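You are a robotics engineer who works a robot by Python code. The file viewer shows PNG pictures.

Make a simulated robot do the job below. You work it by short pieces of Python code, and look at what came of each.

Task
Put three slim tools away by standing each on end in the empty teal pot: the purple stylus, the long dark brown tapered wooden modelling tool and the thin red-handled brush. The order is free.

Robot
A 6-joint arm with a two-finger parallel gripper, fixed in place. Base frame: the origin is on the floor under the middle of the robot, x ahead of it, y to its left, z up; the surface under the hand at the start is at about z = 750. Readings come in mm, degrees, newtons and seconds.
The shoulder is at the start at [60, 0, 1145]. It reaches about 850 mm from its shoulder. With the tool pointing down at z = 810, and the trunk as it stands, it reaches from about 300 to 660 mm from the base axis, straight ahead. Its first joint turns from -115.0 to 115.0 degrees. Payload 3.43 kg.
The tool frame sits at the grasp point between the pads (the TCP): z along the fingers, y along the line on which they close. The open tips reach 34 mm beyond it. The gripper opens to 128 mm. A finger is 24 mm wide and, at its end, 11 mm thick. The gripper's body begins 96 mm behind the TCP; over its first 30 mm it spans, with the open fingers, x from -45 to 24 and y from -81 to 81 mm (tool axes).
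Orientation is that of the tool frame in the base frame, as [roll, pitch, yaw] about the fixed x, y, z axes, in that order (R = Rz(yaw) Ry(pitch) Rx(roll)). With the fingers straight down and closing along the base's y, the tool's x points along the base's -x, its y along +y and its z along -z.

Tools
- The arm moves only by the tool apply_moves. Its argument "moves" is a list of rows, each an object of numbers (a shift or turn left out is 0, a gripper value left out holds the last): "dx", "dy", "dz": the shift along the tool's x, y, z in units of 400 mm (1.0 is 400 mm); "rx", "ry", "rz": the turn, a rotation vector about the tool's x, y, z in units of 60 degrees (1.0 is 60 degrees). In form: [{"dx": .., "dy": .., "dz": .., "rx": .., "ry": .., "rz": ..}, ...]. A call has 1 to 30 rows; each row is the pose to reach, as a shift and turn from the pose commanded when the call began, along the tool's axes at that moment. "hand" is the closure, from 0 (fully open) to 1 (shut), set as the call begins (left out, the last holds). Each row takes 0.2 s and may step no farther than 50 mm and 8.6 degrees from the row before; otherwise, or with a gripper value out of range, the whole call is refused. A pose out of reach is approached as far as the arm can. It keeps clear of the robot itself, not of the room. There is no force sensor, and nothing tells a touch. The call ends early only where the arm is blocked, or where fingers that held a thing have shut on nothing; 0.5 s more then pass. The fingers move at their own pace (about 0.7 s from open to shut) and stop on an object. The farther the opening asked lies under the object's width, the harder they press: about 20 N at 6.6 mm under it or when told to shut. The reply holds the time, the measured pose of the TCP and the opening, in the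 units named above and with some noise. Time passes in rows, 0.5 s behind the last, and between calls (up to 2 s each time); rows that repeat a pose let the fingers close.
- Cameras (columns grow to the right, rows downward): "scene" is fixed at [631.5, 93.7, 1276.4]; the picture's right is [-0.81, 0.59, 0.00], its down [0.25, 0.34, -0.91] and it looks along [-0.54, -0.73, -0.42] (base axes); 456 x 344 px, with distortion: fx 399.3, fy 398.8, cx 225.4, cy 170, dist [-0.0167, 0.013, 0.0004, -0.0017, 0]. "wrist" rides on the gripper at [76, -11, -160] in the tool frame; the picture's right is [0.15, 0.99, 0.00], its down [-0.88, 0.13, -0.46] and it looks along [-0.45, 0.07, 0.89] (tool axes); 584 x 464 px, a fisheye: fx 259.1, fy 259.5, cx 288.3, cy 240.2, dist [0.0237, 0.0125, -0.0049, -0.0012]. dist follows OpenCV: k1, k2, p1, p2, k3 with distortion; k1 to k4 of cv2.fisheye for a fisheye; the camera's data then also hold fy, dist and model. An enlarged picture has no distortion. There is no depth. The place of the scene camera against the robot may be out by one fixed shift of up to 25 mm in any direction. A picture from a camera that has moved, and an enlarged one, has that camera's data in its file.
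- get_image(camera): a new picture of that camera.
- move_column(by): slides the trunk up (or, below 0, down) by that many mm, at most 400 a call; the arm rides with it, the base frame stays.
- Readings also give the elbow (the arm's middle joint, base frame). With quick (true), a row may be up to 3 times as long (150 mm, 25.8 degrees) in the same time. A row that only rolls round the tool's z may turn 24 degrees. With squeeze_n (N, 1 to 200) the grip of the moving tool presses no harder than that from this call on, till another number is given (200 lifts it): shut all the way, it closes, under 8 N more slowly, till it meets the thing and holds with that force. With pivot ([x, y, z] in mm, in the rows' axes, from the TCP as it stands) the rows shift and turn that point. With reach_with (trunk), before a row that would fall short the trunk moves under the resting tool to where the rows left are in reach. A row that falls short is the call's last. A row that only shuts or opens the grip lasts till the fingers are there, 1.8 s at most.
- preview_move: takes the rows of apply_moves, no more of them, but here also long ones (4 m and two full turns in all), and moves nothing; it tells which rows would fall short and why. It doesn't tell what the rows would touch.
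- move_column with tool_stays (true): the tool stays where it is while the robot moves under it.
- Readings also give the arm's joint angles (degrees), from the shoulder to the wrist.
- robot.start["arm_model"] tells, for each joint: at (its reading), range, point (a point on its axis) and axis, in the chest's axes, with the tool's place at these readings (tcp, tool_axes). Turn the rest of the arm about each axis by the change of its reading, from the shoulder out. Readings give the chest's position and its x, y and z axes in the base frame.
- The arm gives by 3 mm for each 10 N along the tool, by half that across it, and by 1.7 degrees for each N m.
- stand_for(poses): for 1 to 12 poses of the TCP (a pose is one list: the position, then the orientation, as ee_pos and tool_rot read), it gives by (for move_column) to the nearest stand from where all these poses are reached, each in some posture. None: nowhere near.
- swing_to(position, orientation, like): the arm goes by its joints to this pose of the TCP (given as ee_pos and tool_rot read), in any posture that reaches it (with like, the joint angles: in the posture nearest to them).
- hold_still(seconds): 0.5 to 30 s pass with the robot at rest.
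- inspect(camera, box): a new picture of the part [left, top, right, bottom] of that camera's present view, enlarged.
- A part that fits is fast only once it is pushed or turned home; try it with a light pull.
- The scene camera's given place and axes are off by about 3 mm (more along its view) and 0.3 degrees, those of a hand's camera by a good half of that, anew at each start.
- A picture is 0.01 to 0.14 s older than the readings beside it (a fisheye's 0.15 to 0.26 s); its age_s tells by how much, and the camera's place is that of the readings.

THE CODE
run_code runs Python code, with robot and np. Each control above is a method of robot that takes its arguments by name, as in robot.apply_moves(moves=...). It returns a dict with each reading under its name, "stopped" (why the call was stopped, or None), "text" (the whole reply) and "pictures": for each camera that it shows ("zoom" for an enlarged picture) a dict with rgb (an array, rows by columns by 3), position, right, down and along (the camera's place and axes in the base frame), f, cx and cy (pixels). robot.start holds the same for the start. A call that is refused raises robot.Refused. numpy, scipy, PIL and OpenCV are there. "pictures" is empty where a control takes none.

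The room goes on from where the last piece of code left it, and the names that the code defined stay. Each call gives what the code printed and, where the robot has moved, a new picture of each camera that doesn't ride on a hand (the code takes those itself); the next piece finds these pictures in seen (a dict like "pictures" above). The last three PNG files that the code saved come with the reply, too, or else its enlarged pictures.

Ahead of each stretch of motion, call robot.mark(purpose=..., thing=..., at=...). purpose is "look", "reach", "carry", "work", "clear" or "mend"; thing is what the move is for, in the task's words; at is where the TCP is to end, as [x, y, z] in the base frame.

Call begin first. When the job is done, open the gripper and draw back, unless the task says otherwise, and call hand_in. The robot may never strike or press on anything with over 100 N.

Request:
begin()

```text
The code runs in /workdir/runs/start0.
t: 0.0
ee_pos: [-64.1, -439.8, 1132.6]
tool_rot: [-180.0, 0.0, -180.0]
width: 127.9
joint angles: [105.8, 24.1, 0.0, 75.8, 0.0, 80.0, -105.8]
elbow: [18.4, -144.5, 1401.4]
trunk travel left (down, up): [-825.0, 165.0]
chest position: [-0.1, 0.4, 1144.4]
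chest axes: [[1.0, 0.0, 0.0], [0.0, 1.0, 0.0], [0.0, 0.0, 1.0]]
at 0 s; pictures: scene
```

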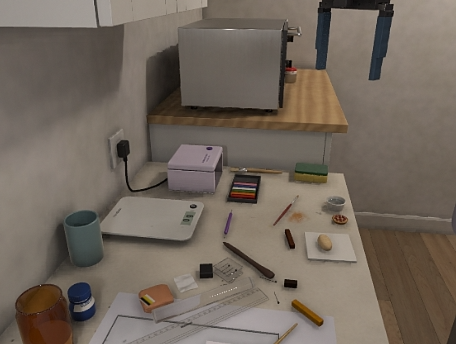

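```python
print(robot.start.keys())
print(robot.start['arm_model'])
print(robot.start['text'])
from PIL import Image
import cv2
def save(p,name,s=1):
    im=Image.fromarray(p['rgb'])
    if s!=1: im=im.resize((int(im.width*s),int(im.height*s)),Image.LANCZOS)
    im.save(name)
r=robot.get_image(camera='scene'); S=r['pictures']['scene']; print({k:v for k,v in S.items() if k!='rgb'})
save(S,'s.png',3)
r=robot.get_image(camera='wrist'); W=r['pictures']['wrist']; print({k:v for k,v in W.items() if k!='rgb'})
save(W,'w.png',2)
r=robot.inspect(camera='scene',box=[200,150,360,300]); Z=r['pictures']['zoom']; print({k:v for k,v in Z.items() if k!='rgb'},Z['rgb'].shape)
save(Z,'z.png')
```

```text
dict_keys(['stopped', 'text', 't', 'ee_pos', 'tool_rot', 'width', 'joint angles', 'elbow', 'trunk travel left (down, up)', 'chest position', 'chest axes', 'pictures', 'arm_model'])
{'at': [105.83, 24.13, 0.0, 75.83, -0.01, 80.04, -105.82], 'range': [[-112.0, 112.0], [-18.0, 155.0], [0.0, 0.0], [2.0, 147.0], [-164.0, 164.0], [-115.0, 115.0], [-172.0, 172.0]], 'point': [[60.0, 0.0, -100.0], [60.0, 0.0, 0.0], [50.1, -35.0, 81.3], [18.2, -147.5, 256.7], [-9.5, -245.2, 274.4], [-64.9, -440.5, 238.8], [-64.9, -440.5, 168.8]], 'axis': [[0.0, 0.0, -1.0], [0.9621, -0.2727, 0.0], [0.0, 0.0, 0.0], [0.9621, -0.2727, 0.0], [-0.2686, -0.9476, -0.1729], [0.9621, -0.2727, -0.0001], [-0.0001, 0.0, -1.0]], 'slides': [False, False, False, False, False, False, False], 'tcp': [-64.9, -440.5, -12.2], 'tool_axes': [[-1.0, 0.0001, 0.0001], [0.0001, 1.0, 0.0], [-0.0001, 0.0, -1.0]]}
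t: 0.0
ee_pos: [-64.1, -439.8, 1132.6]
tool_rot: [-180.0, 0.0, -180.0]
width: 127.9
joint angles: [105.8, 24.1, 0.0, 75.8, 0.0, 80.0, -105.8]
elbow: [18.4, -144.5, 1401.4]
trunk travel left (down, up): [-825.0, 165.0]
chest position: [-0.1, 0.4, 1144.4]
chest axes: [[1.0, 0.0, 0.0], [0.0, 1.0, 0.0], [0.0, 0.0, 1.0]]
{'position': array([ 631.5,   93.7, 1276.4]), 'right': array([-0.8055,  0.5927,  0.    ]), 'down': array([ 0.2472,  0.336 , -0.9089]), 'along': array([-0.5386, -0.732 , -0.4171]), 'f': 399.3, 'cx': 225.4, 'cy': 170.0, 'fy': 398.8, 'dist': array([-0.0167,  0.013 ,  0.0004, -0.0017,  0.    ]), 'model': 'radial', 'age_s': 0.118}
{'position': array([-141.1, -450.5, 1293.6]), 'right': array([-0.1455,  0.9893, -0.0015]), 'down': array([0.8807, 0.1302, 0.4554]), 'along': array([ 0.4507,  0.065 , -0.8903]), 'f': 259.1, 'cx': 288.3, 'cy': 240.2, 'fy': 259.5, 'dist': array([ 0.0237,  0.0125, -0.0049, -0.0012]), 'model': 'fisheye', 'age_s': 0.18}
{'position': array([ 631.5,   93.7, 1276.4]), 'right': array([-0.8055,  0.5927,  0.    ]), 'down': array([ 0.2472,  0.336 , -0.9089]), 'along': array([-0.5386, -0.732 , -0.4171]), 'f': 918.4, 'cx': 101.5, 'cy': 46.2, 'age_s': 0.118} (347, 456, 3)
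at 0 s; pictures: s.png, w.png, z.png
```

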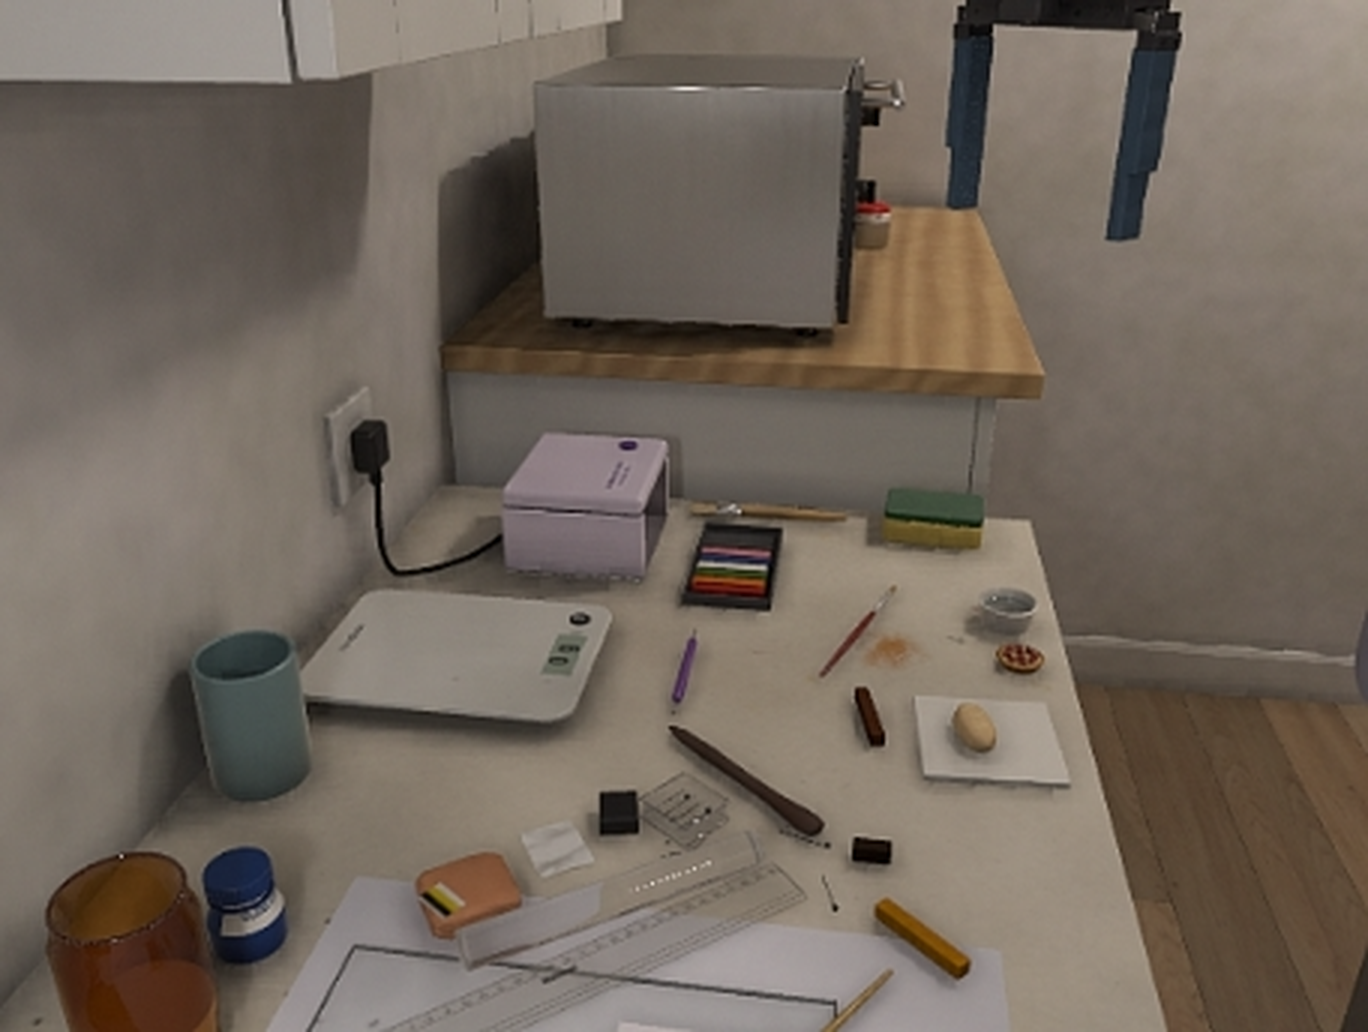

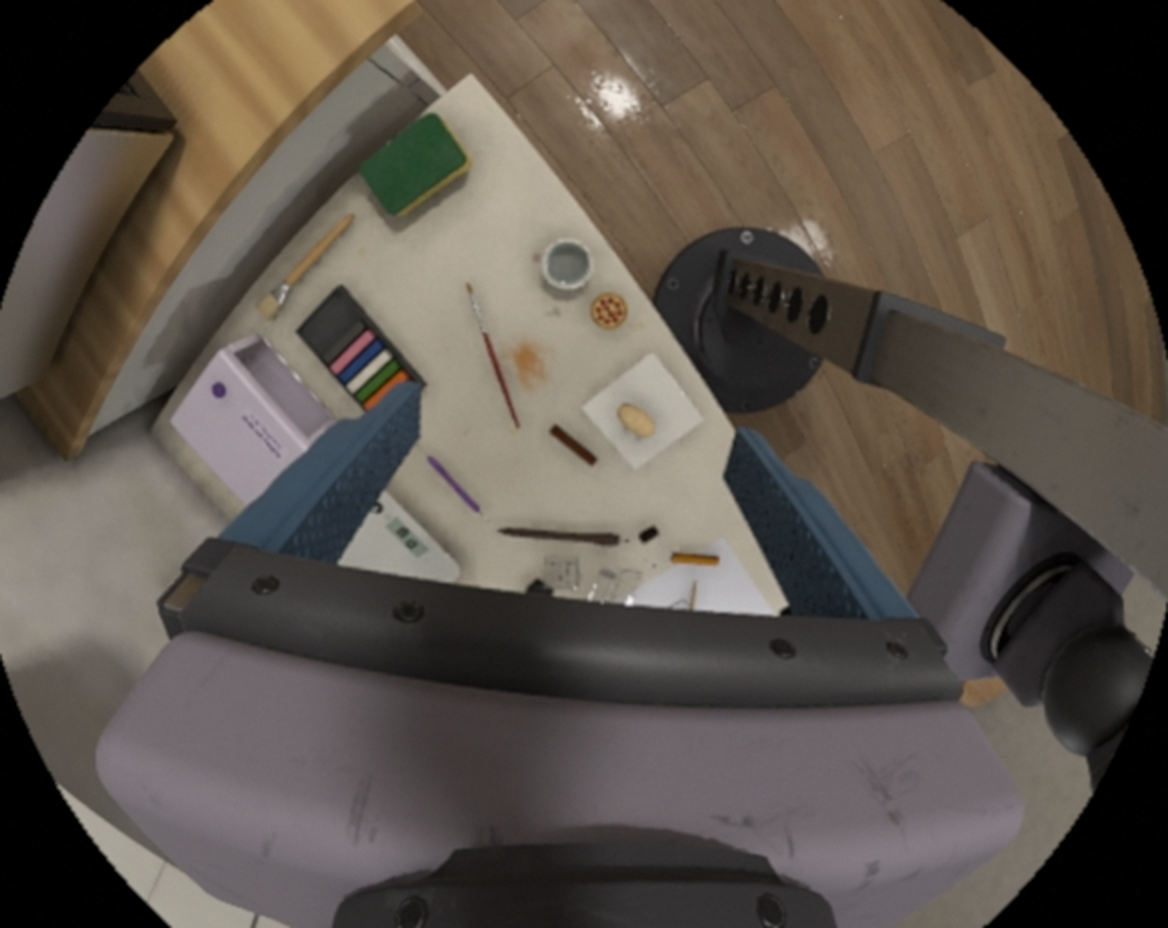

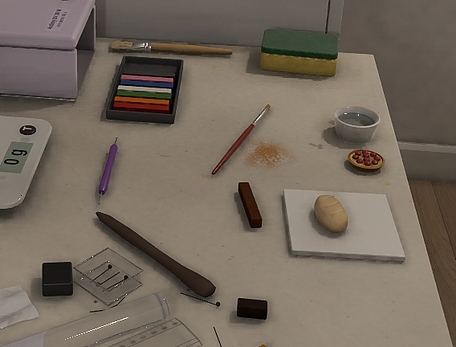

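```python
from scipy.spatial.transform import Rotation as Rot
def ray(p,u,v):
    m=p.get('model')
    K=np.array([[p['f'],0,p['cx']],[0,p.get('fy',p['f']),p['cy']],[0,0,1.]])
    pt=np.array([[[u,v]]],float)
    if m=='fisheye': x,y=cv2.fisheye.undistortPoints(pt,K,np.array(p['dist'],float))[0,0]
    elif m=='radial': x,y=cv2.undistortPoints(pt,K,np.array(p['dist'],float))[0,0]
    else: x,y=(u-p['cx'])/p['f'],(v-p['cy'])/p.get('fy',p['f'])
    d=x*np.array(p['right'])+y*np.array(p['down'])+np.array(p['along'])
    return np.array(p['position'],float),d/np.linalg.norm(d)
def onz(p,u,v,z):
    o,d=ray(p,u,v); return o+d*(z-o[2])/d[2]
def proj(p,X):
    X=np.atleast_2d(X).astype(float)-np.array(p['position'])
    c=np.stack([X@np.array(p['right']),X@np.array(p['down']),X@np.array(p['along'])],1)
    K=np.array([[p['f'],0,p['cx']],[0,p.get('fy',p['f']),p['cy']],[0,0,1.]])
    m=p.get('model')
    if m=='fisheye': return cv2.fisheye.projectPoints(c[None],np.zeros(3),np.zeros(3),K,np.array(p['dist'],float))[0][0]
    return cv2.projectPoints(c,np.zeros(3),np.zeros(3),K,np.array(p['dist'],float) if m=='radial' else None)[0][:,0]
def tri(rays):
    A=np.zeros((3,3));b=np.zeros(3)
    for o,d in rays:
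        M=np.eye(3)-np.outer(d,d);A+=M;b+=M@o
    X=np.linalg.solve(A,b)
    return X,[float(np.linalg.norm(np.cross(X-o,d))) for o,d in rays]
def zoom(cam,box,name,s=2):
    p=robot.inspect(camera=cam,box=[int(b) for b in box])['pictures']['zoom']; save(p,name,s); return p
np.set_printoptions(precision=1,suppress=True)
S0=S;W0=W
Zs1=zoom('scene',[210,185,330,285],'a.png',3)
Zs2=zoom('scene',[45,198,125,278],'b.png',3)
Zw1=zoom('wrist',[195,130,335,290],'c.png',2)
for p in (Zs1,Zs2,Zw1): print({k:v for k,v in p.items() if k!='rgb'},p['rgb'].shape)
```

```text
{'position': array([ 631.5,   93.7, 1276.4]), 'right': array([-0.8,  0.6,  0. ]), 'down': array([ 0.2,  0.3, -0.9]), 'along': array([-0.5, -0.7, -0.4]), 'f': 1378.0, 'cx': 73.2, 'cy': -51.9, 'age_s': 0.118} (347, 456, 3)
{'position': array([ 631.5,   93.7, 1276.4]), 'right': array([-0.8,  0.6,  0. ]), 'down': array([ 0.2,  0.3, -0.9]), 'along': array([-0.5, -0.7, -0.4]), 'f': 1725.1, 'cx': 834.8, 'cy': -121.1, 'age_s': 0.118} (347, 456, 3)
{'position': array([-141.1, -450.5, 1293.6]), 'right': array([-0.1,  1. , -0. ]), 'down': array([0.9, 0.1, 0.5]), 'along': array([ 0.5,  0.1, -0.9]), 'f': 868.6, 'cx': 381.2, 'cy': 408.0, 'age_s': 0.18} (584, 584, 3)
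at 0 s; pictures: a.png, b.png, c.png
```

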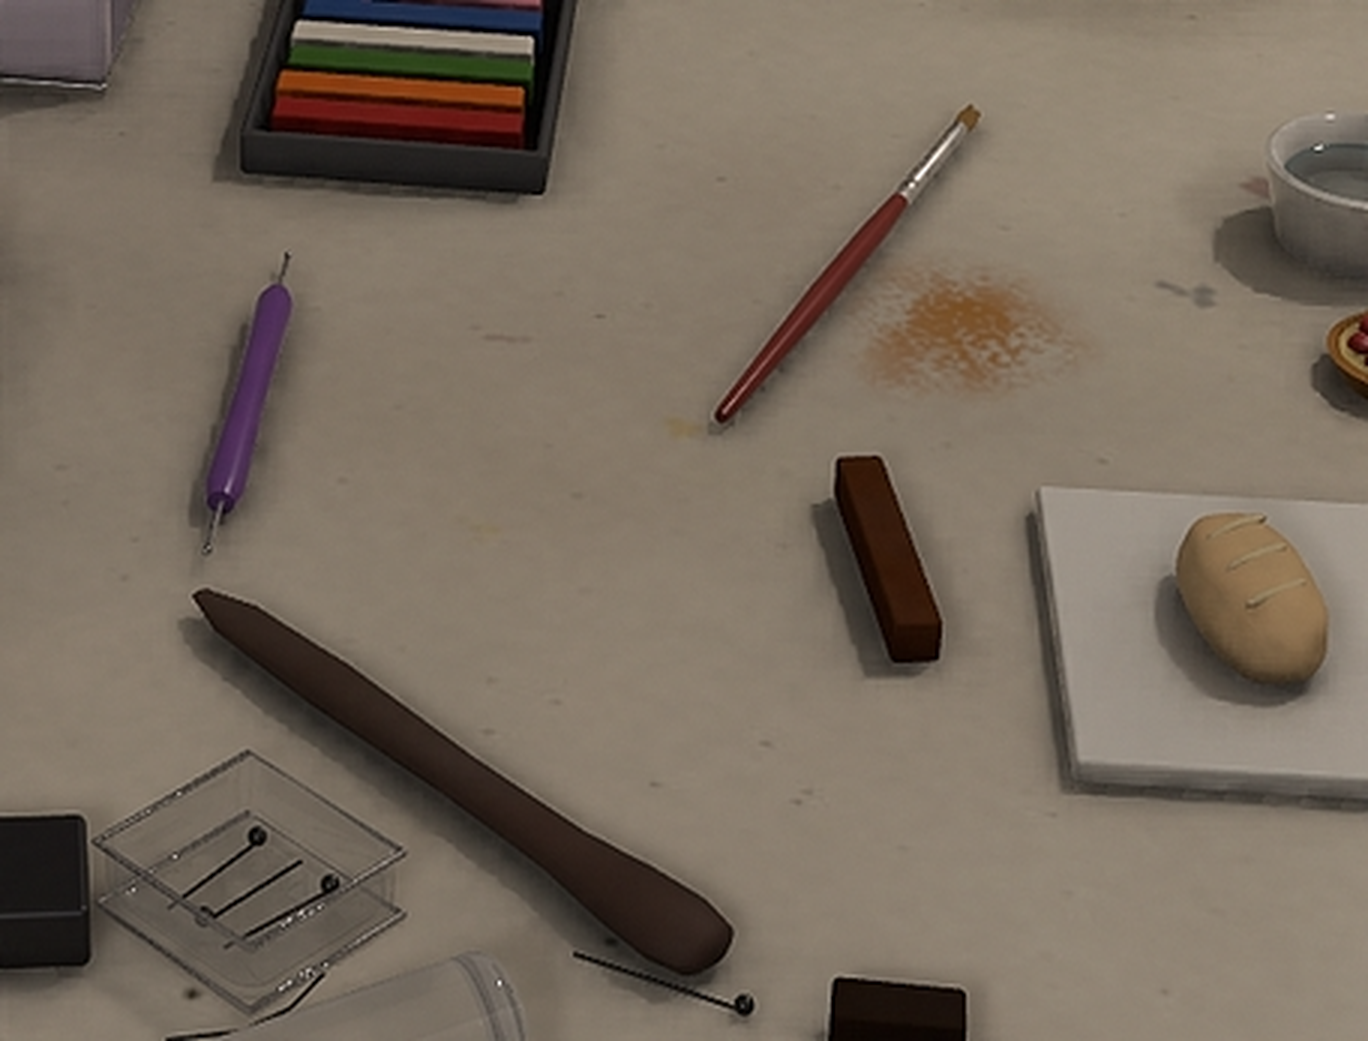

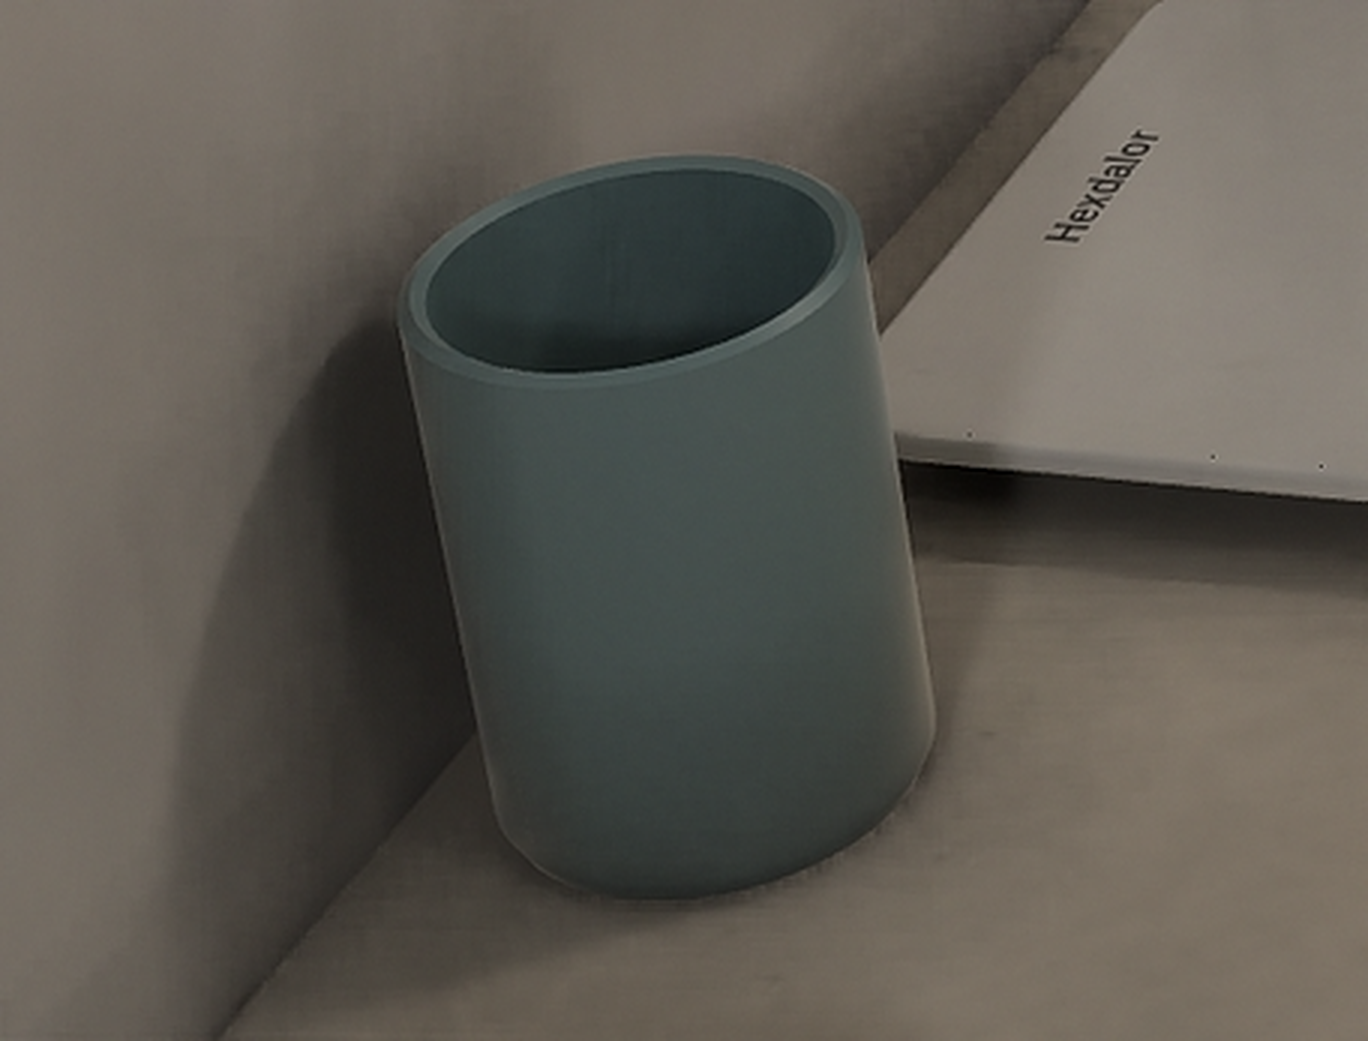

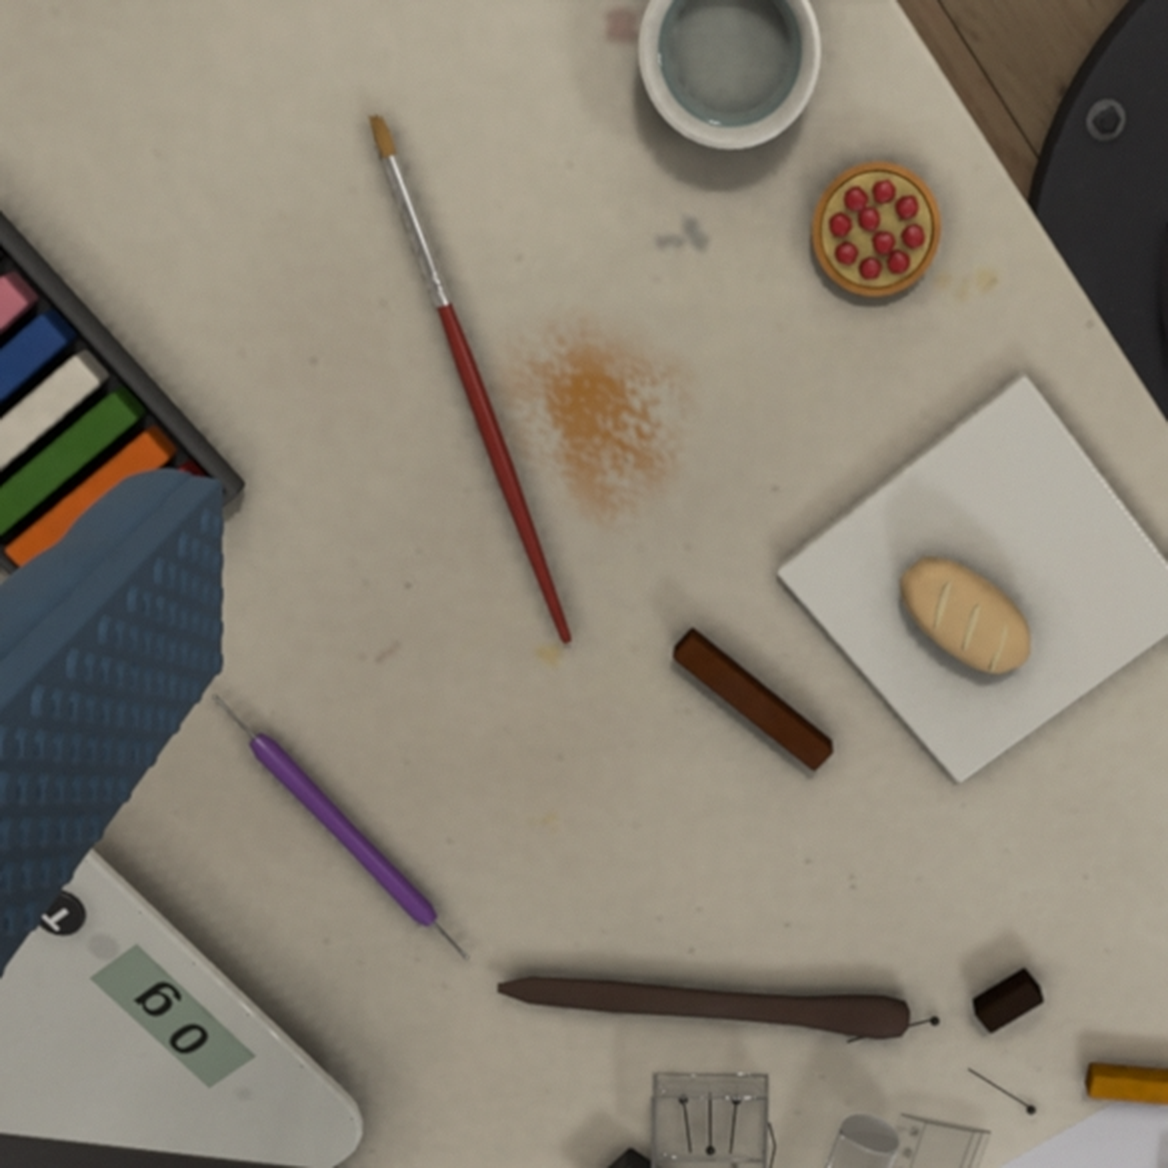

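```python
def rs(p,U,V,s): return ray(p,(U+.5)/s-.5,(V+.5)/s-.5)
def oz(p,U,V,s,z): return onz(p,(U+.5)/s-.5,(V+.5)/s-.5,z)
pairs={'br_tip':((973,106),(375,116)),'br_fer':((902,197),(445,306)),'br_end':((720,418),(567,642)),
'st_a':((287,256),(216,697)),'st_b':((206,551),(465,957)),'wood_tip':((195,595),(499,988)),'pin':((744,1004),(935,1021)),
'tile':((1038,489),(778,572)),'spot':((599,316),(408,585)),'spot2':((1102,461),(775,488)),'spot3':((720,179),(313,360)),'spot4':((766,744),(809,861))}
for k,(a,b) in pairs.items():
    X,e=tri([rs(Zs1,*a,3),rs(Zw1,*b,2)])
    print(k,X,np.round(e,1),oz(Zs1,*a,3,752),oz(Zw1,*b,2,752))
Zs3=zoom('scene',[300,0,410,90],'a.png',3)
for sy in(-1,1):
  for sx in (-12,12):
    for t in (0,11):
      print(sy,sx,t,(proj(Zs3,[-64.1+sx,-439.8+sy*(64+t),1132.6-34])+.5)*3-.5)
```

```text
br_tip [ -80.1 -549.9  771.8] [2.2 2.2] [-108.7 -572.8  752. ] [ -76.5 -555.6  752. ]
br_fer [ -31.3 -527.   772. ] [2.5 2.5] [ -58.3 -548.7  752. ] [ -25.5 -532.1  752. ]
br_end [  69.8 -482.2  769. ] [2.1 2.1] [  50.5 -499.1  752. ] [  78. -485.  752.]
st_a [ 105.9 -594.8  770.3] [0.9 0.9] [  86.9 -618.5  752. ] [ 115.2 -600.7  752. ]
st_b [ 194.2 -507.5  769.2] [1.1 1.1] [ 179.2 -526.4  752. ] [ 206.  -510.2  752. ]
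wood_tip [ 205.7 -495.   769.3] [0.6 0.6] [ 191.  -514.3  752. ] [ 217.6 -496.9  752. ]
pin [ 198.1 -336.3  765.6] [2.2 2.2] [ 185.6 -345.6  752. ] [ 208.4 -335.1  752. ]
tile [  35.6 -418.1  770.7] [2.7 2.7] [  12.5 -434.3  752. ] [  43.6 -419.1  752. ]
spot [  59.2 -534.9  766.2] [1.6 1.6] [  43.  -550.5  752. ] [  65.7 -538.5  752. ]
spot2 [  10.2 -422.6  765.8] [2.9 2.9] [  -7.8 -433.7  752. ] [  16.  -424.3  752. ]
spot3 [  -8.2 -566.5  766.8] [1.9 1.9] [ -27.1 -583.4  752. ] [  -3.3 -571.4  752. ]
spot4 [ 140.1 -391.9  764.6] [2.1 2.1] [ 127.2 -401.8  752. ] [ 148.2 -392.2  752. ]
-1 -12 0 [[297.9 864.5]]
-1 -12 11 [[255.  855.6]]
-1 12 0 [[213.9 879.2]]
-1 12 11 [[171.1 870. ]]
1 -12 0 [[860.  981.7]]
1 -12 11 [[914.6 993.1]]
1 12 0 [[ 775.3 1000.1]]
1 12 11 [[ 829.8 1011.8]]
at 0 s; pictures: a.png
```

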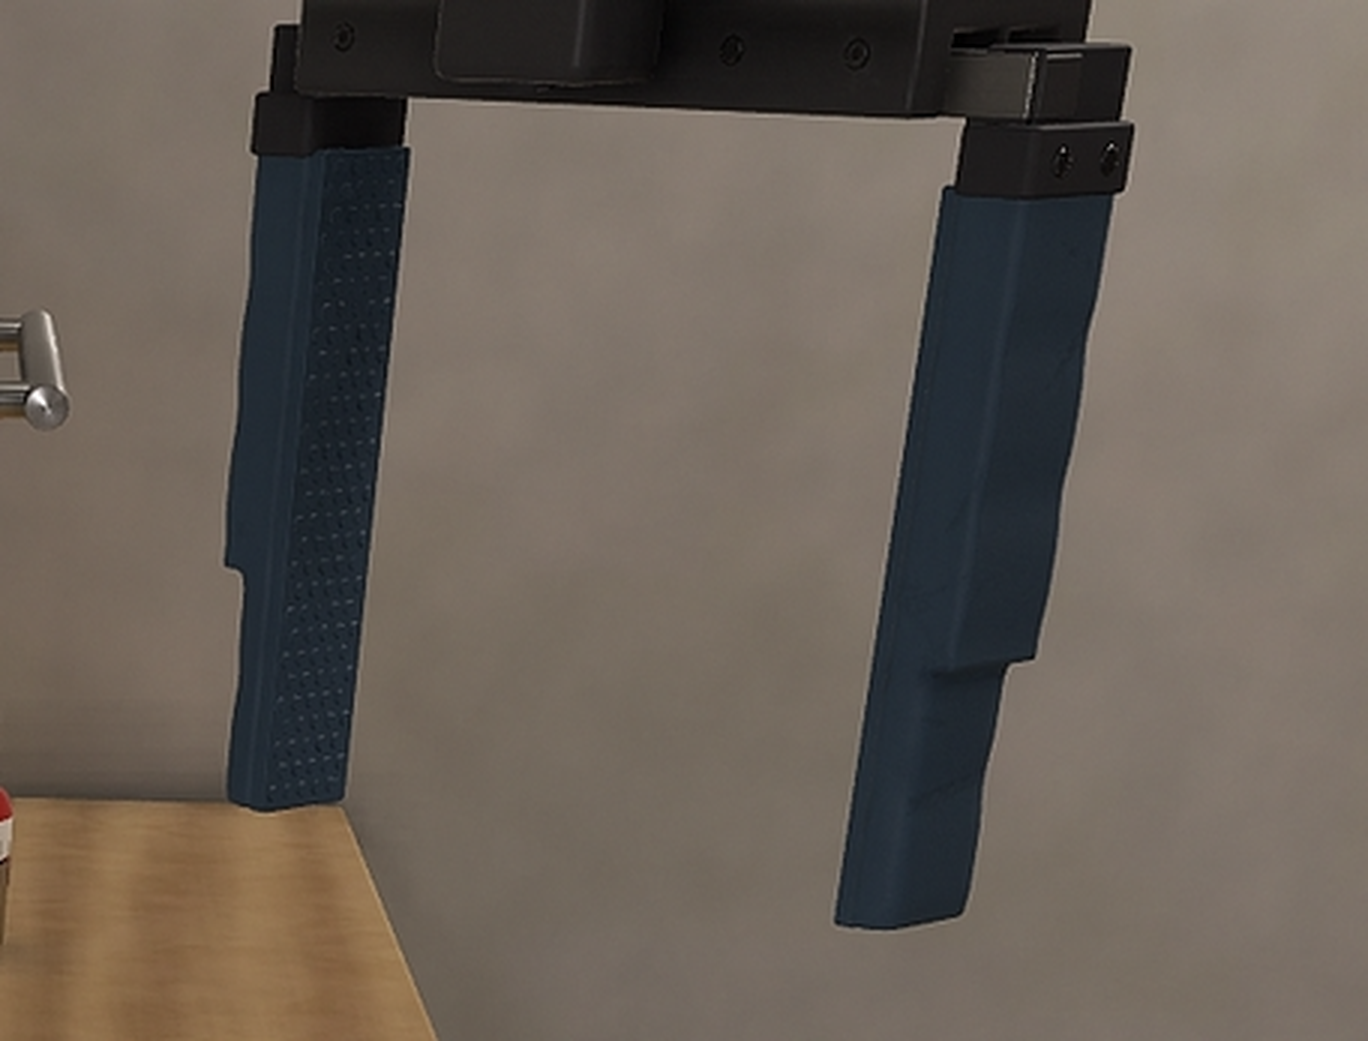

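```python
from scipy.optimize import least_squares
fing=[((-64.5-12,-440.1-64,1098.6),(345,800)),((-64.5+12,-440.1-64,1098.6),(265,812)),((-64.5+12,-440.1+64,1098.6),(836,925)),((-64.5-12,-440.1+75,1098.6),(968,917)),((-64.5+12,-440.1-75,1098.6),(225,803))]
def cs(p,x):
    q=dict(p); R=Rot.from_rotvec(np.radians(x[3:6])).as_matrix()
    q['position']=np.array(p['position'])+x[:3]
    for k in('right','down','along'): q[k]=R@np.array(p[k])
    return q
def res(x):
    r=[]
    for X,uv in fing:
        o,d=rs(cs(Zs3,x),*uv,3); r+=list(np.cross(np.array(X)-o,d)/1.0)
    for k,(a,b) in pairs.items():
        (o1,d1),(o2,d2)=rs(cs(Zs1,x),*a,3),rs(Zw1,*b,2)
        n=np.cross(d1,d2);n/=np.linalg.norm(n); r.append((o1-o2)@n/2.0)
        if k.startswith('spot'):
            r.append((tri([(o1,d1),(o2,d2)])[0][2]-750)/6)
    r+=list(x[:3]/15)+list(x[3:]/0.3)
    return r
sol=least_squares(res,np.zeros(6)); xs=sol.x; print(np.round(xs,2).tolist(),np.round(sol.fun,1))
for k,(a,b) in pairs.items():
    X,e=tri([rs(cs(Zs1,xs),*a,3),rs(Zw1,*b,2)]); print(k,X,np.round(e,1))
P=cs(Zs2,xs)
# pot: inner rim points
rim=[(426,300),(445,256),(520,204),(600,178),(690,169),(770,179),(820,205),(835,240),(815,283),(750,330),(660,362),(570,373),(490,363),(443,337)]
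bot=[(505,840),(560,882),(660,900),(760,885),(850,845),(915,785)]
for h in (840,850,860,870):
    pts=np.array([oz(P,*q,3,h) for q in rim])
    s=least_squares(lambda c:np.linalg.norm(pts[:,:2]-c[:2],axis=1)-c[2],[*pts[:,:2].mean(0),30]); print(h,s.x,np.abs(s.fun).max())
pts=np.array([oz(P,*q,3,752) for q in bot])
s=least_squares(lambda c:np.linalg.norm(pts[:,:2]-c[:2],axis=1)-c[2],[*pts[:,:2].mean(0)-20,30]); print(s.x,s.fun)
print('wall',oz(P,220,1035,3,750),oz(P,470,740,3,750),oz(P,1085,5,3,750))
Sc=cs(S0,xs)
for n,q in dict(tfar=(1030,520),tnear=(1165,1030),wallfar=(440,487),jar=(245,955),scale1=(560,722),scale2=(612,612)).items(): print(n,oz(Sc,*q,3,750))
```

```text
[10.89, -0.34, -11.16, 0.03, -0.01, 0.07] [ 0.1 -0.4  0.6  0.  -0.   0.1  0.1  0.1 -0.7 -0.2  0.2  0.4  0.   0.1
 -0.5  0.2 -0.3 -0.1 -0.1 -0.2  0.4  0.2  0.1  0.   0.1  0.   0.1 -0.1
  0.   0.2  0.2  0.7 -0.  -0.7  0.1 -0.   0.2]
br_tip [ -76.7 -555.3  754.7] [0.2 0.2]
br_fer [ -26.4 -531.4  755.5] [0.3 0.3]
br_end [  77.2 -484.8  753.9] [0.1 0.1]
st_a [ 113.8 -599.8  754.8] [0.1 0.1]
st_b [ 203.8 -509.7  755.3] [0.2 0.2]
wood_tip [ 215.5 -496.9  755.6] [0.4 0.4]
pin [ 207.8 -335.5  753.1] [0.2 0.2]
tile [  42.4 -419.5  755.9] [0.1 0.1]
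spot [  66.3 -538.7  750.6] [0. 0.]
spot2 [  16.3 -424.2  750.7] [0. 0.]
spot3 [  -2.9 -571.7  750.2] [0.1 0.1]
spot4 [ 148.9 -392.3  751. ] [0.2 0.2]
840 [ 468.7 -635.9   30.2] 0.3745140591788285
850 [ 472.8 -618.8   29.5] 0.36570685278065085
860 [ 476.9 -601.6   28.8] 0.3568996463472942
870 [ 481.  -584.5   28. ] 0.3480924399751295
[ 471.4 -625.6   33.2] [ 0.2 -0.4  0.   0.2  0.  -0.1]
wall [ 553.1 -608.3  750. ] [ 500.9 -659.8  750. ] [ 323.1 -837.4  750. ]
tfar [-297.1 -580.6  750. ]
tnear [ 160.9 -123.8  750. ]
wallfar [  148.3 -1011.4   750. ]
jar [ 536.9 -466.5  750. ]
scale1 [ 272.2 -558.3  750. ]
scale2 [ 149.5 -674.   750. ]
at 0 s; pictures: none, as the robot has not moved
```

```python
Za=zoom('scene',[0,0,230,120],'a.png',3)
Zb=zoom('wrist',[0,340,160,464],'b.png',2)
print({k:v for k,v in Zb.items() if k!='rgb'})
nw=np.array([.7071,-.7071,0]); tw=np.array([.7071,.7071,0])
for q in [(335,78),(620,20),(295,80),(2,82)]:
    o,d=rs(Sc,*q,3)
    for w in (500,550,600,650,700,821):
        X=o+d*(w-o@nw)/(d@nw); print(q,w,X,round(X@tw))
```

```text
{'position': array([-141.1, -450.5, 1293.6]), 'right': array([-0.1,  1. , -0. ]), 'down': array([0.9, 0.1, 0.5]), 'along': array([ 0.5,  0.1, -0.9]), 'f': 342.2, 'cx': 733.8, 'cy': -150.1, 'age_s': 0.18}
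(335, 78) 500 [ 542.4 -164.7 1243.1] 267
(335, 78) 550 [ 497.7 -280.1 1233.2] 154
(335, 78) 600 [ 453.  -395.6 1223.2] 41
(335, 78) 650 [ 408.3 -511.  1213.3] -73
(335, 78) 700 [ 363.5 -626.4 1203.4] -186
(335, 78) 821 [ 255.3 -905.8 1179.4] -460
(620, 20) 500 [ 324.  -383.1 1242.1] -42
(620, 20) 550 [ 181.6 -596.2 1231.8] -293
(620, 20) 600 [  39.2 -809.4 1221.4] -545
(620, 20) 650 [ -103.3 -1022.5  1211.1] -796
(620, 20) 700 [ -245.7 -1235.6  1200.7] -1047
(620, 20) 821 [ -590.3 -1751.4  1175.7] -1656
(295, 80) 500 [ 555.8 -151.4 1244.3] 286
(295, 80) 550 [ 517.  -260.8 1234.9] 181
(295, 80) 600 [ 478.3 -370.3 1225.5] 76
(295, 80) 650 [ 439.5 -479.7 1216.1] -28
(295, 80) 700 [ 400.8 -589.2 1206.7] -133
(295, 80) 821 [ 307.  -854.1 1184. ] -387
(2, 82) 500 [ 615.8  -91.3 1251.1] 371
(2, 82) 550 [ 603.9 -174.  1244.8] 304
(2, 82) 600 [ 592.  -256.6 1238.5] 237
(2, 82) 650 [ 580.1 -339.2 1232.2] 170
(2, 82) 700 [ 568.1 -421.8 1225.9] 103
(2, 82) 821 [ 539.3 -621.7 1210.7] -58
at 0 s; pictures: a.png, b.png
```

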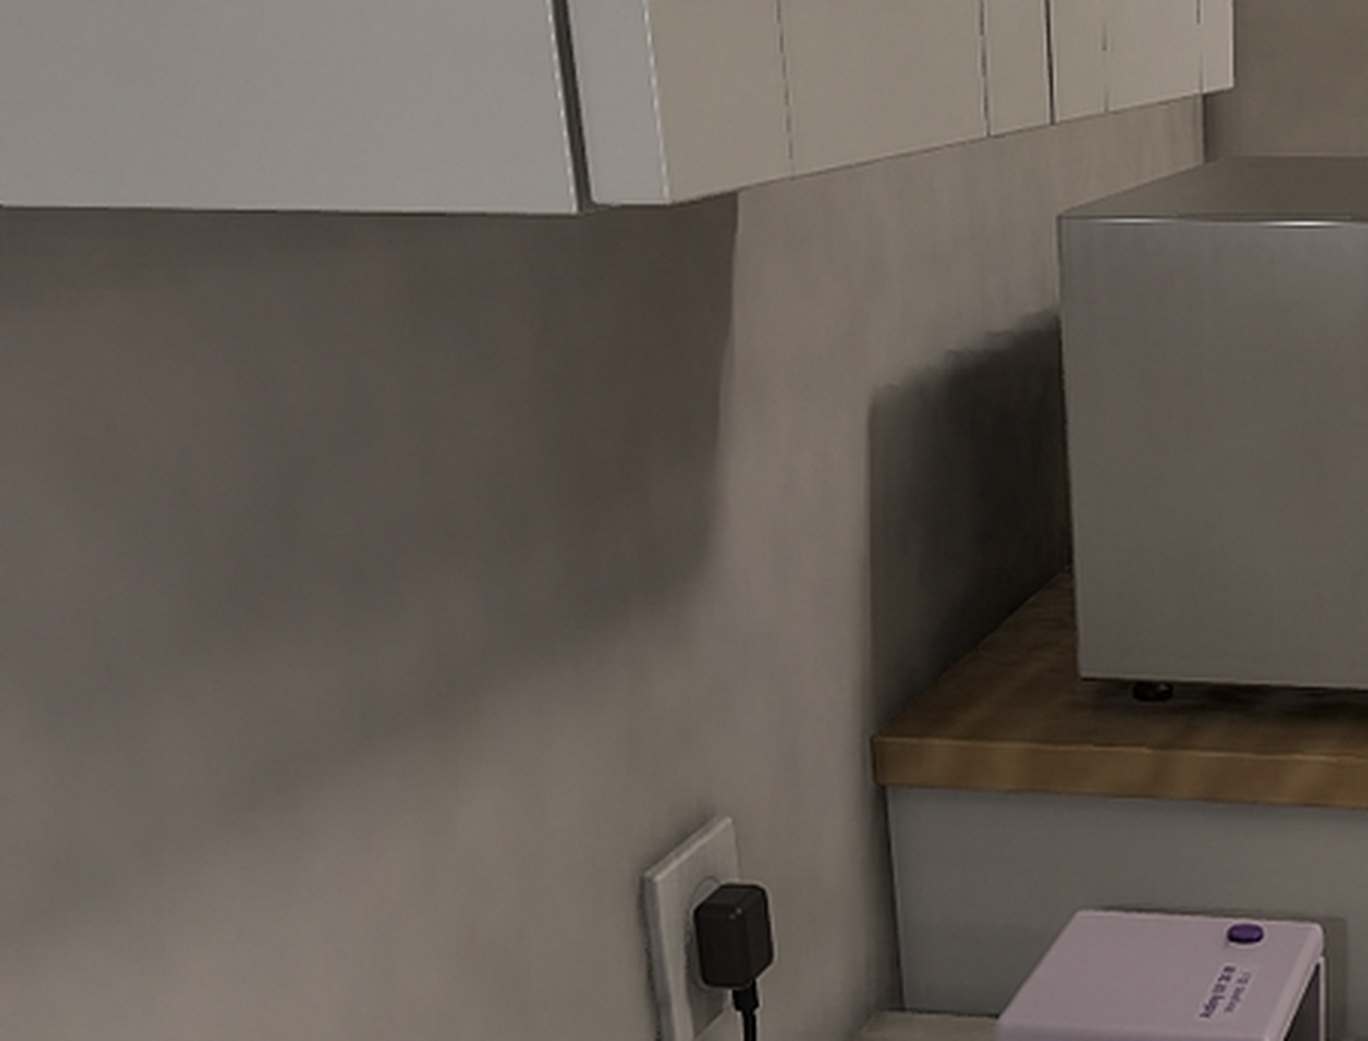

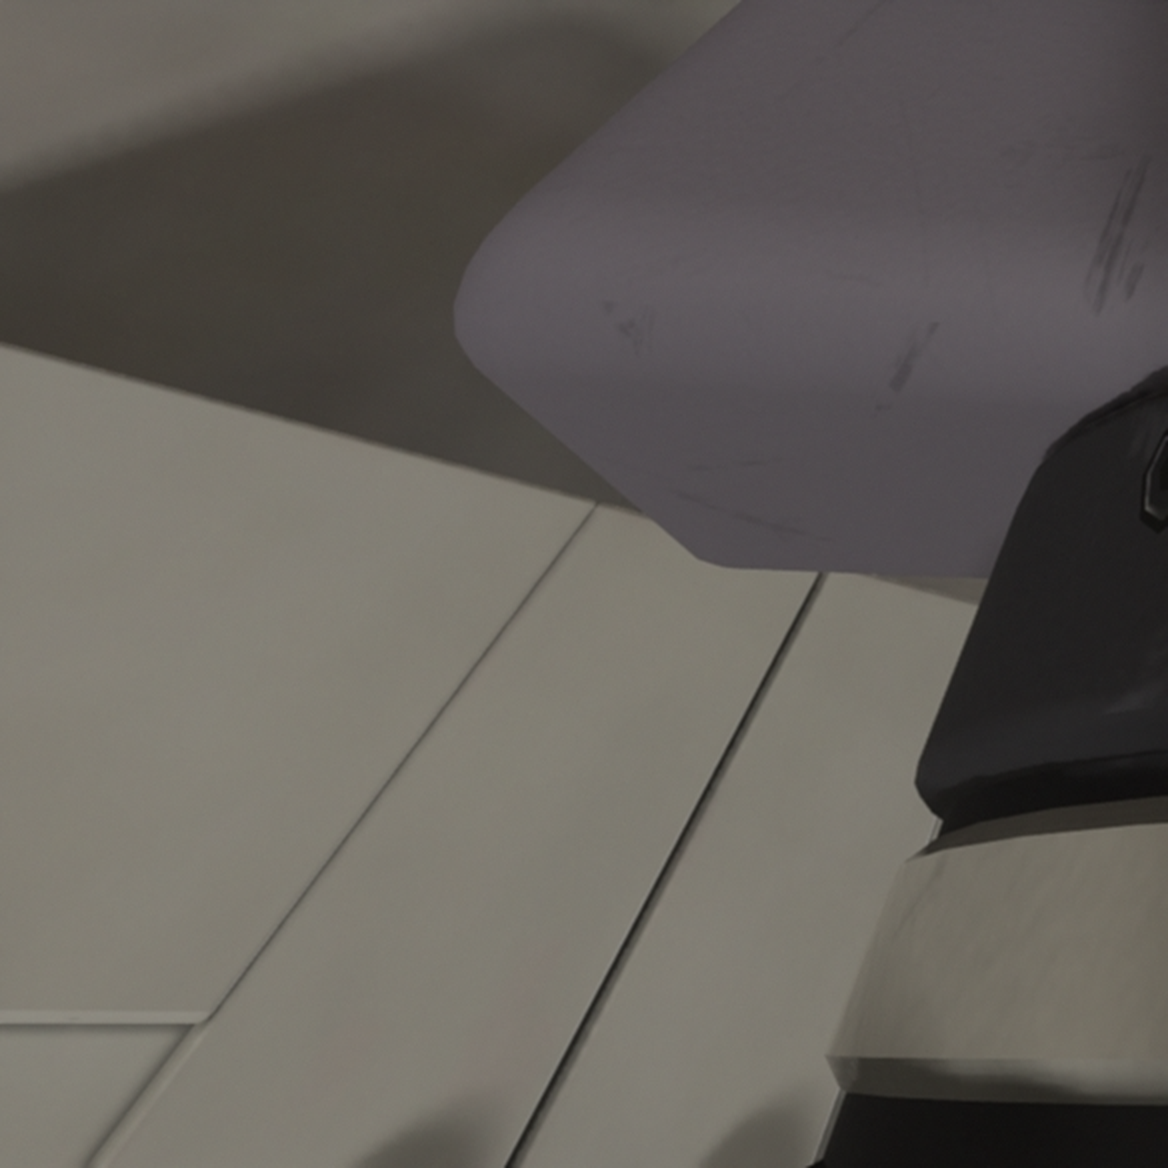

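```python
for q in [(2,343),(598,503)]:
    o,d=rs(Zb,*q,2)
    for w in (480,500,520,550,600,650):
        X=o+d*(w-o@nw)/(d@nw); print(q,w,X,round(X@tw))
AM=robot.start['arm_model']
AT=np.array(AM['at']);PT=np.array(AM['point']);AX=np.array(AM['axis']);RG=np.array(AM['range'])
chest=np.array([0,0,1144.6])
def fk(q,chest=chest):
    R=np.eye(3);t=np.zeros(3);pts=[]
    for i in range(7):
        pts.append(R@PT[i]+t+chest)
        if i==2: continue
        Ri=Rot.from_rotvec(AX[i]/np.linalg.norm(AX[i])*np.radians(q[i]-AT[i])).as_matrix()
        t=t+R@(PT[i]-Ri@PT[i]);R=R@Ri
    return R@np.array(AM['tcp'])+t+chest,R@np.array(AM['tool_axes']).T,np.array(pts)
def ik(p,R,q0,chest=chest):
    idx=[0,1,3,4,5,6]
    def f(x):
        q=np.zeros(7);q[idx]=x;pp,RR,_=fk(q,chest)
        return np.r_[pp-p,Rot.from_matrix(RR@R.T).as_rotvec()*300]
    s=least_squares(f,np.array(q0)[idx]);q=np.zeros(7);q[idx]=s.x
    return q,np.linalg.norm(s.fun)
def Rdown(ang):
    x=np.array([np.cos(np.radians(ang)),np.sin(np.radians(ang)),0]);z=np.array([0,0,-1.]);return np.stack([x,np.cross(z,x),z],1)
def Rpot(yaw,pitch=0,roll=0):
    # fingers toward yaw, pitched down by pitch, camera on top
    return Rdown(yaw)@Rot.from_euler('y',90-pitch,degrees=True).as_matrix()@Rot.from_euler('z',roll,degrees=True).as_matrix()
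print(Rpot(-45))
for n,p,a in (('st',[137,-577,786],225),('br',[-20,-528,786],204.6),('wd',[213,-460,786],273.5)):
    q,e=ik(np.array(p),Rdown(a),AT);print(n,q,e,fk(q)[2][[3,5]]@nw,fk(q)[2][[3,5],2])
pot=np.array([471.5,-625,846])
for yaw in (-30,-45,-55,-65,-75,-85,-95):
  for z in (865,975):
    R=Rpot(yaw);p=np.r_[pot[:2],z]-30*R[:,2]
    q,e=ik(p,R,[57,80,0,70,0,-50,-180]);q2,e2=ik(p,R,[57,80,0,70,150,50,-20]);print(yaw,z,q,round(e),q2,round(e2),fk(q)[2][5])
```

```text
(2, 343) 480 [  25.6 -653.2 1245.4] -444
(2, 343) 500 [  38.4 -668.7 1241.7] -446
(2, 343) 520 [  51.2 -684.2 1238. ] -448
(2, 343) 550 [  70.3 -707.5 1232.5] -451
(2, 343) 600 [ 102.2 -746.3 1223.3] -455
(2, 343) 650 [ 134.2 -785.1 1214. ] -460
(598, 503) 480 [  86.5 -592.3 1245.3] -358
(598, 503) 500 [ 103.9 -603.2 1241.6] -353
(598, 503) 520 [ 121.3 -614.1 1237.9] -348
(598, 503) 550 [ 147.5 -630.4 1232.3] -341
(598, 503) 600 [ 191.  -657.5 1223.1] -330
(598, 503) 650 [ 234.6 -684.7 1213.8] -318
[[ 0.  -0.7  0.7]
 [-0.  -0.7 -0.7]
 [ 1.   0.  -0. ]]
st [  82.4   82.2    0.    36.3   -0.    61.6 -127.4] 1.4302605298958148e-12 [279.9 504.9] [1150.5 1037. ]
br [  98.6   68.8    0.    64.5   -0.    46.7 -123.2] 3.477396419870738e-13 [214.2 359.2] [1219.4 1037. ]
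wd [  71.6   60.7    0.    82.7   -0.    36.6 -165.1] 4.619835997175079e-10 [289.3 475.9] [1259.5 1037. ]
-30 865 [  70.9   97.     0.    42.9  -48.6  -60.8 -151.1] 0 [ 70.9  97.    0.   42.8 131.4  60.8  28.9] 0 [ 228.1 -484.5  865. ]
-30 975 [  70.9   74.7    0.    66.5  -48.   -61.7 -152.3] 0 [ 70.9  74.7   0.   66.5 132.   61.7  27.8] 0 [ 228.1 -484.5  975. ]
-45 865 [  63.5   89.6    0.    61.   -21.   -62.3 -169.9] 0 [ 63.5  89.6   0.   61.  159.   62.2  10.1] 0 [ 272.8 -426.3  865. ]
-45 975 [  63.5   69.3    0.    79.6  -21.3  -60.7 -169.2] 0 [ 63.5  69.3   0.   79.6 158.7  60.7  10.8] 0 [ 272.8 -426.3  975. ]
-55 865 [  57.6   88.3    0.    64.5   -2.9  -62.8 -178.7] 0 [ 57.6  88.3   0.   64.5 177.   62.8   1.3] 0 [ 310.3 -394.8  865. ]
-55 975 [  57.6   68.2    0.    82.5   -3.   -60.8 -178.5] 0 [ 57.6  68.2   0.   82.5 177.   60.7   1.5] 0 [ 310.3 -394.8  975. ]
-65 865 [  51.7   88.9    0.    62.8   15.1  -62.5 -187.1] 0 [ 51.7  88.9   0.   62.8 195.   62.5  -7.1] 0 [ 352.7 -370.3  865. ]
-65 975 [  51.7   68.8    0.    81.    15.3  -60.7 -187.6] 0 [ 51.7  68.8   0.   81.  195.3  60.7  -7.6] 0 [ 352.7 -370.3  975. ]
-75 865 [  46.2   91.8    0.    55.4   33.2  -61.6 -197.3] 0 [ 46.2  91.8   0.   55.3 213.2  61.6 -17.3] 0 [ 398.8 -353.6  865. ]
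-75 975 [  46.2   71.1    0.    75.2   33.4  -60.9 -197.8] 0 [ 46.2  71.1   0.   75.2 213.4  60.9 -17.8] 0 [ 398.8 -353.6  975. ]
-85 865 [  41.7   98.7    0.    38.9   51.9  -60.6 -212.1] 0 [ 41.7  98.7   0.   38.9 231.9  60.6 -32.1] 0 [ 447.  -345.1  865. ]
-85 975 [  41.7   75.7    0.    64.2   50.9  -62.  -210. ] 0 [ 41.7  75.7   0.   64.2 230.9  62.  -30. ] 0 [ 447.  -345.1  975. ]
-95 865 [  38.7  109.9    0.    13.3   69.7  -60.7 -231.7] 15 [ 38.7 109.9   0.   13.3 249.7  60.7 -51.7] 15 [ 481.4 -337.9  874.1]
-95 975 [  38.4   84.3    0.    44.9   67.4  -64.8 -225.7] 0 [ 38.4  84.3   0.   44.9 247.4  64.8 -45.7] 0 [ 496.  -345.1  975. ]
at 0 s; pictures: none, as the robot has not moved
```

```python
Xg,e=tri([rs(cs(Za,xs),1053,124,3),rs(Zb,827,563,2)]);print('cupboard gap',Xg,e,Xg@nw)
from scipy.interpolate import CubicSpline
from scipy.spatial.transform import Slerp
CP=np.array([-64.6,-440.0,1132.4]);CR=Rdown(180)
def rows_of(poses):
    out=[]
    for p,R in poses:
        d=CR.T@(np.array(p)-CP)/400; r=np.degrees(Rot.from_matrix(CR.T@R).as_rotvec())/60
        out.append(dict(dx=float(d[0]),dy=float(d[1]),dz=float(d[2]),rx=float(r[0]),ry=float(r[1]),rz=float(r[2])))
    return out
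def bez(C,s):
    C=[np.array(c,float) for c in C]
    while len(C)>1: C=[a*(1-s)+b*s for a,b in zip(C[:-1],C[1:])]
    return C[0]
def timed(fn,v=40,w=7.5):
    ss=np.linspace(0,1,301);P=[fn(s) for s in ss]
    c=np.r_[0,np.cumsum([max(np.linalg.norm(b[0]-a[0])/v,np.degrees(Rot.from_matrix(a[1].T@b[1]).magnitude())/w,1e-9) for a,b in zip(P[:-1],P[1:])])]
    n=1
    while True:
        wts=np.array([min(1,(i+.7)/2,(n-i-.5)/2.2) for i in range(n)])
        if wts.sum()>=c[-1]: break
        n+=1
    return [fn(min(1,np.interp(x,c,ss))) for x in np.cumsum(wts)/wts.sum()*c[-1]]
def path(ctrl,R1=None,v=40,w=7.5,r0=0,r1=1):
    R1=CR if R1 is None else R1
    sl=Slerp([0,1],Rot.from_matrix([CR,R1]));C=[CP]+list(ctrl)
    return timed(lambda s:(bez(C,s),sl(np.clip((s-r0)/(r1-r0),0,1)).as_matrix()),v,w)
LAST=robot.start
def go(poses,**kw):
    global CP,CR,LAST
    r=robot.apply_moves(moves=rows_of(poses),**kw);LAST=r
    CP,CR=np.array(poses[-1][0],float),poses[-1][1]
    Rm=Rot.from_euler('xyz',r['tool_rot'],degrees=True).as_matrix()
    print('rows',len(poses),'stopped',r['stopped'],'pos',r['ee_pos'],'err',np.array(r['ee_pos'])-CP,'rot err',np.degrees(Rot.from_matrix(Rm@CR.T).as_rotvec()),'w',r['width'],'q',r['joint angles'],'chest',r['chest position'])
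    if r['stopped']: print(r['text'])
    return r
def hand(w): return 1-w/128
def check(poses):
    q=np.array(LAST['joint angles']);ch=np.array(LAST['chest position'])
    for p,R in poses:
        q,e=ik(p,R,q,ch);wr=fk(q,ch)[2][5];print(p,q,round(e,1),'wrist w,z',round(wr@nw),round(wr[2]))
    print(robot.preview_move(moves=rows_of(poses))['text'])
g=np.array([138.1,-575.5,850])
ps=path([g+[-20,15,90],g],Rdown(225),r1=.9)
check(ps)
if Xg@nw>570 and max(e)<10:
    robot.mark(purpose='reach',thing='purple stylus',at=[138.1,-575.5,786])
    r=go(ps,hand=hand(36));print(r['text'],r['pictures'].keys())
    W1=robot.get_image(camera='wrist')['pictures']['wrist'];save(W1,'w.png',2)
    Z1=zoom('wrist',[200,130,380,310],'a.png',2)
    Z1s=zoom('scene',[180,150,290,250],'b.png',3)
```

```text
cupboard gap [ 240.8 -607.4 1222.4] [0.31743481323367434, 0.3174348132334454] 599.7752625013692
[ -56.4 -445.4 1123.7] [ 104.6   24.9    0.    76.3   -0.    78.8 -105.8] 0.0 wrist w,z 275 1375
[ -36.5 -458.5 1102.4] [ 101.9   27.1    0.    76.9   -0.    76.  -105.8] 0.0 wrist w,z 298 1353
[ -13.5 -473.8 1077. ] [  98.8   30.2    0.    76.8   -0.    73.  -106.3] 0.0 wrist w,z 325 1328
[   9.3 -488.8 1051.1] [  95.9   33.9    0.    75.8   -0.    70.3 -107.1] 0.0 wrist w,z 352 1302
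[  31.5 -503.6 1024.8] [  93.2   38.1    0.    73.9   -0.    68.  -108.4] 0.0 wrist w,z 378 1276
[  53.3 -518.   997.7] [  90.7   42.7    0.    71.1   -0.    66.2 -110.3] 0.0 wrist w,z 404 1249
[  74.3 -532.   969.9] [  88.5   47.8    0.    67.4   -0.    64.8 -112.7] 0.0 wrist w,z 429 1221
[  94.3 -545.4  941.1] [  86.4   53.4    0.    62.6   -0.    64.  -115.9] 0.0 wrist w,z 452 1192
[ 112.8 -557.9  910.9] [  84.6   59.5    0.    56.8   -0.    63.7 -120.1] 0.0 wrist w,z 474 1162
[ 128.3 -568.5  879.7] [  83.2   66.     0.    50.1   -0.    63.8 -125.5] 0.0 wrist w,z 493 1131
[ 136.  -574.   858.1] [  82.5   70.5    0.    45.5   -0.    64.  -127.5] 0.0 wrist w,z 502 1109
[ 138.1 -575.5  850. ] [  82.3   72.1    0.    43.8   -0.    64.  -127.3] 0.0 wrist w,z 505 1101
every row is in reach
rows 12 stopped None pos [138.0, -576.3, 850.5] err [-0.1 -0.8  0.5] rot err [0.1 0.  0.1] w 35.9 q [82.1, 72.5, 0.0, 43.1, 0.0, 64.5, -127.2] chest [-0.2, 0.3, 1144.4]
t: 2.9
ee_pos: [138.0, -576.3, 850.5]
tool_rot: [179.9, 0.1, -134.9]
width: 35.9
joint angles: [82.1, 72.5, 0.0, 43.1, 0.0, 64.5, -127.2]
elbow: [101.1, -291.1, 1201.6]
joints allow a turn about the tool's z of: [300.0, -40.0]
trunk travel left (down, up): [-825.0, 165.0]
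chest position: [-0.2, 0.3, 1144.4]
chest axes: [[1.0, 0.0, 0.0001], [0.0, 1.0, 0.0001], [-0.0001, -0.0001, 1.0]] dict_keys([])
at 3 s; pictures: scene, w.png, a.png, b.png
```

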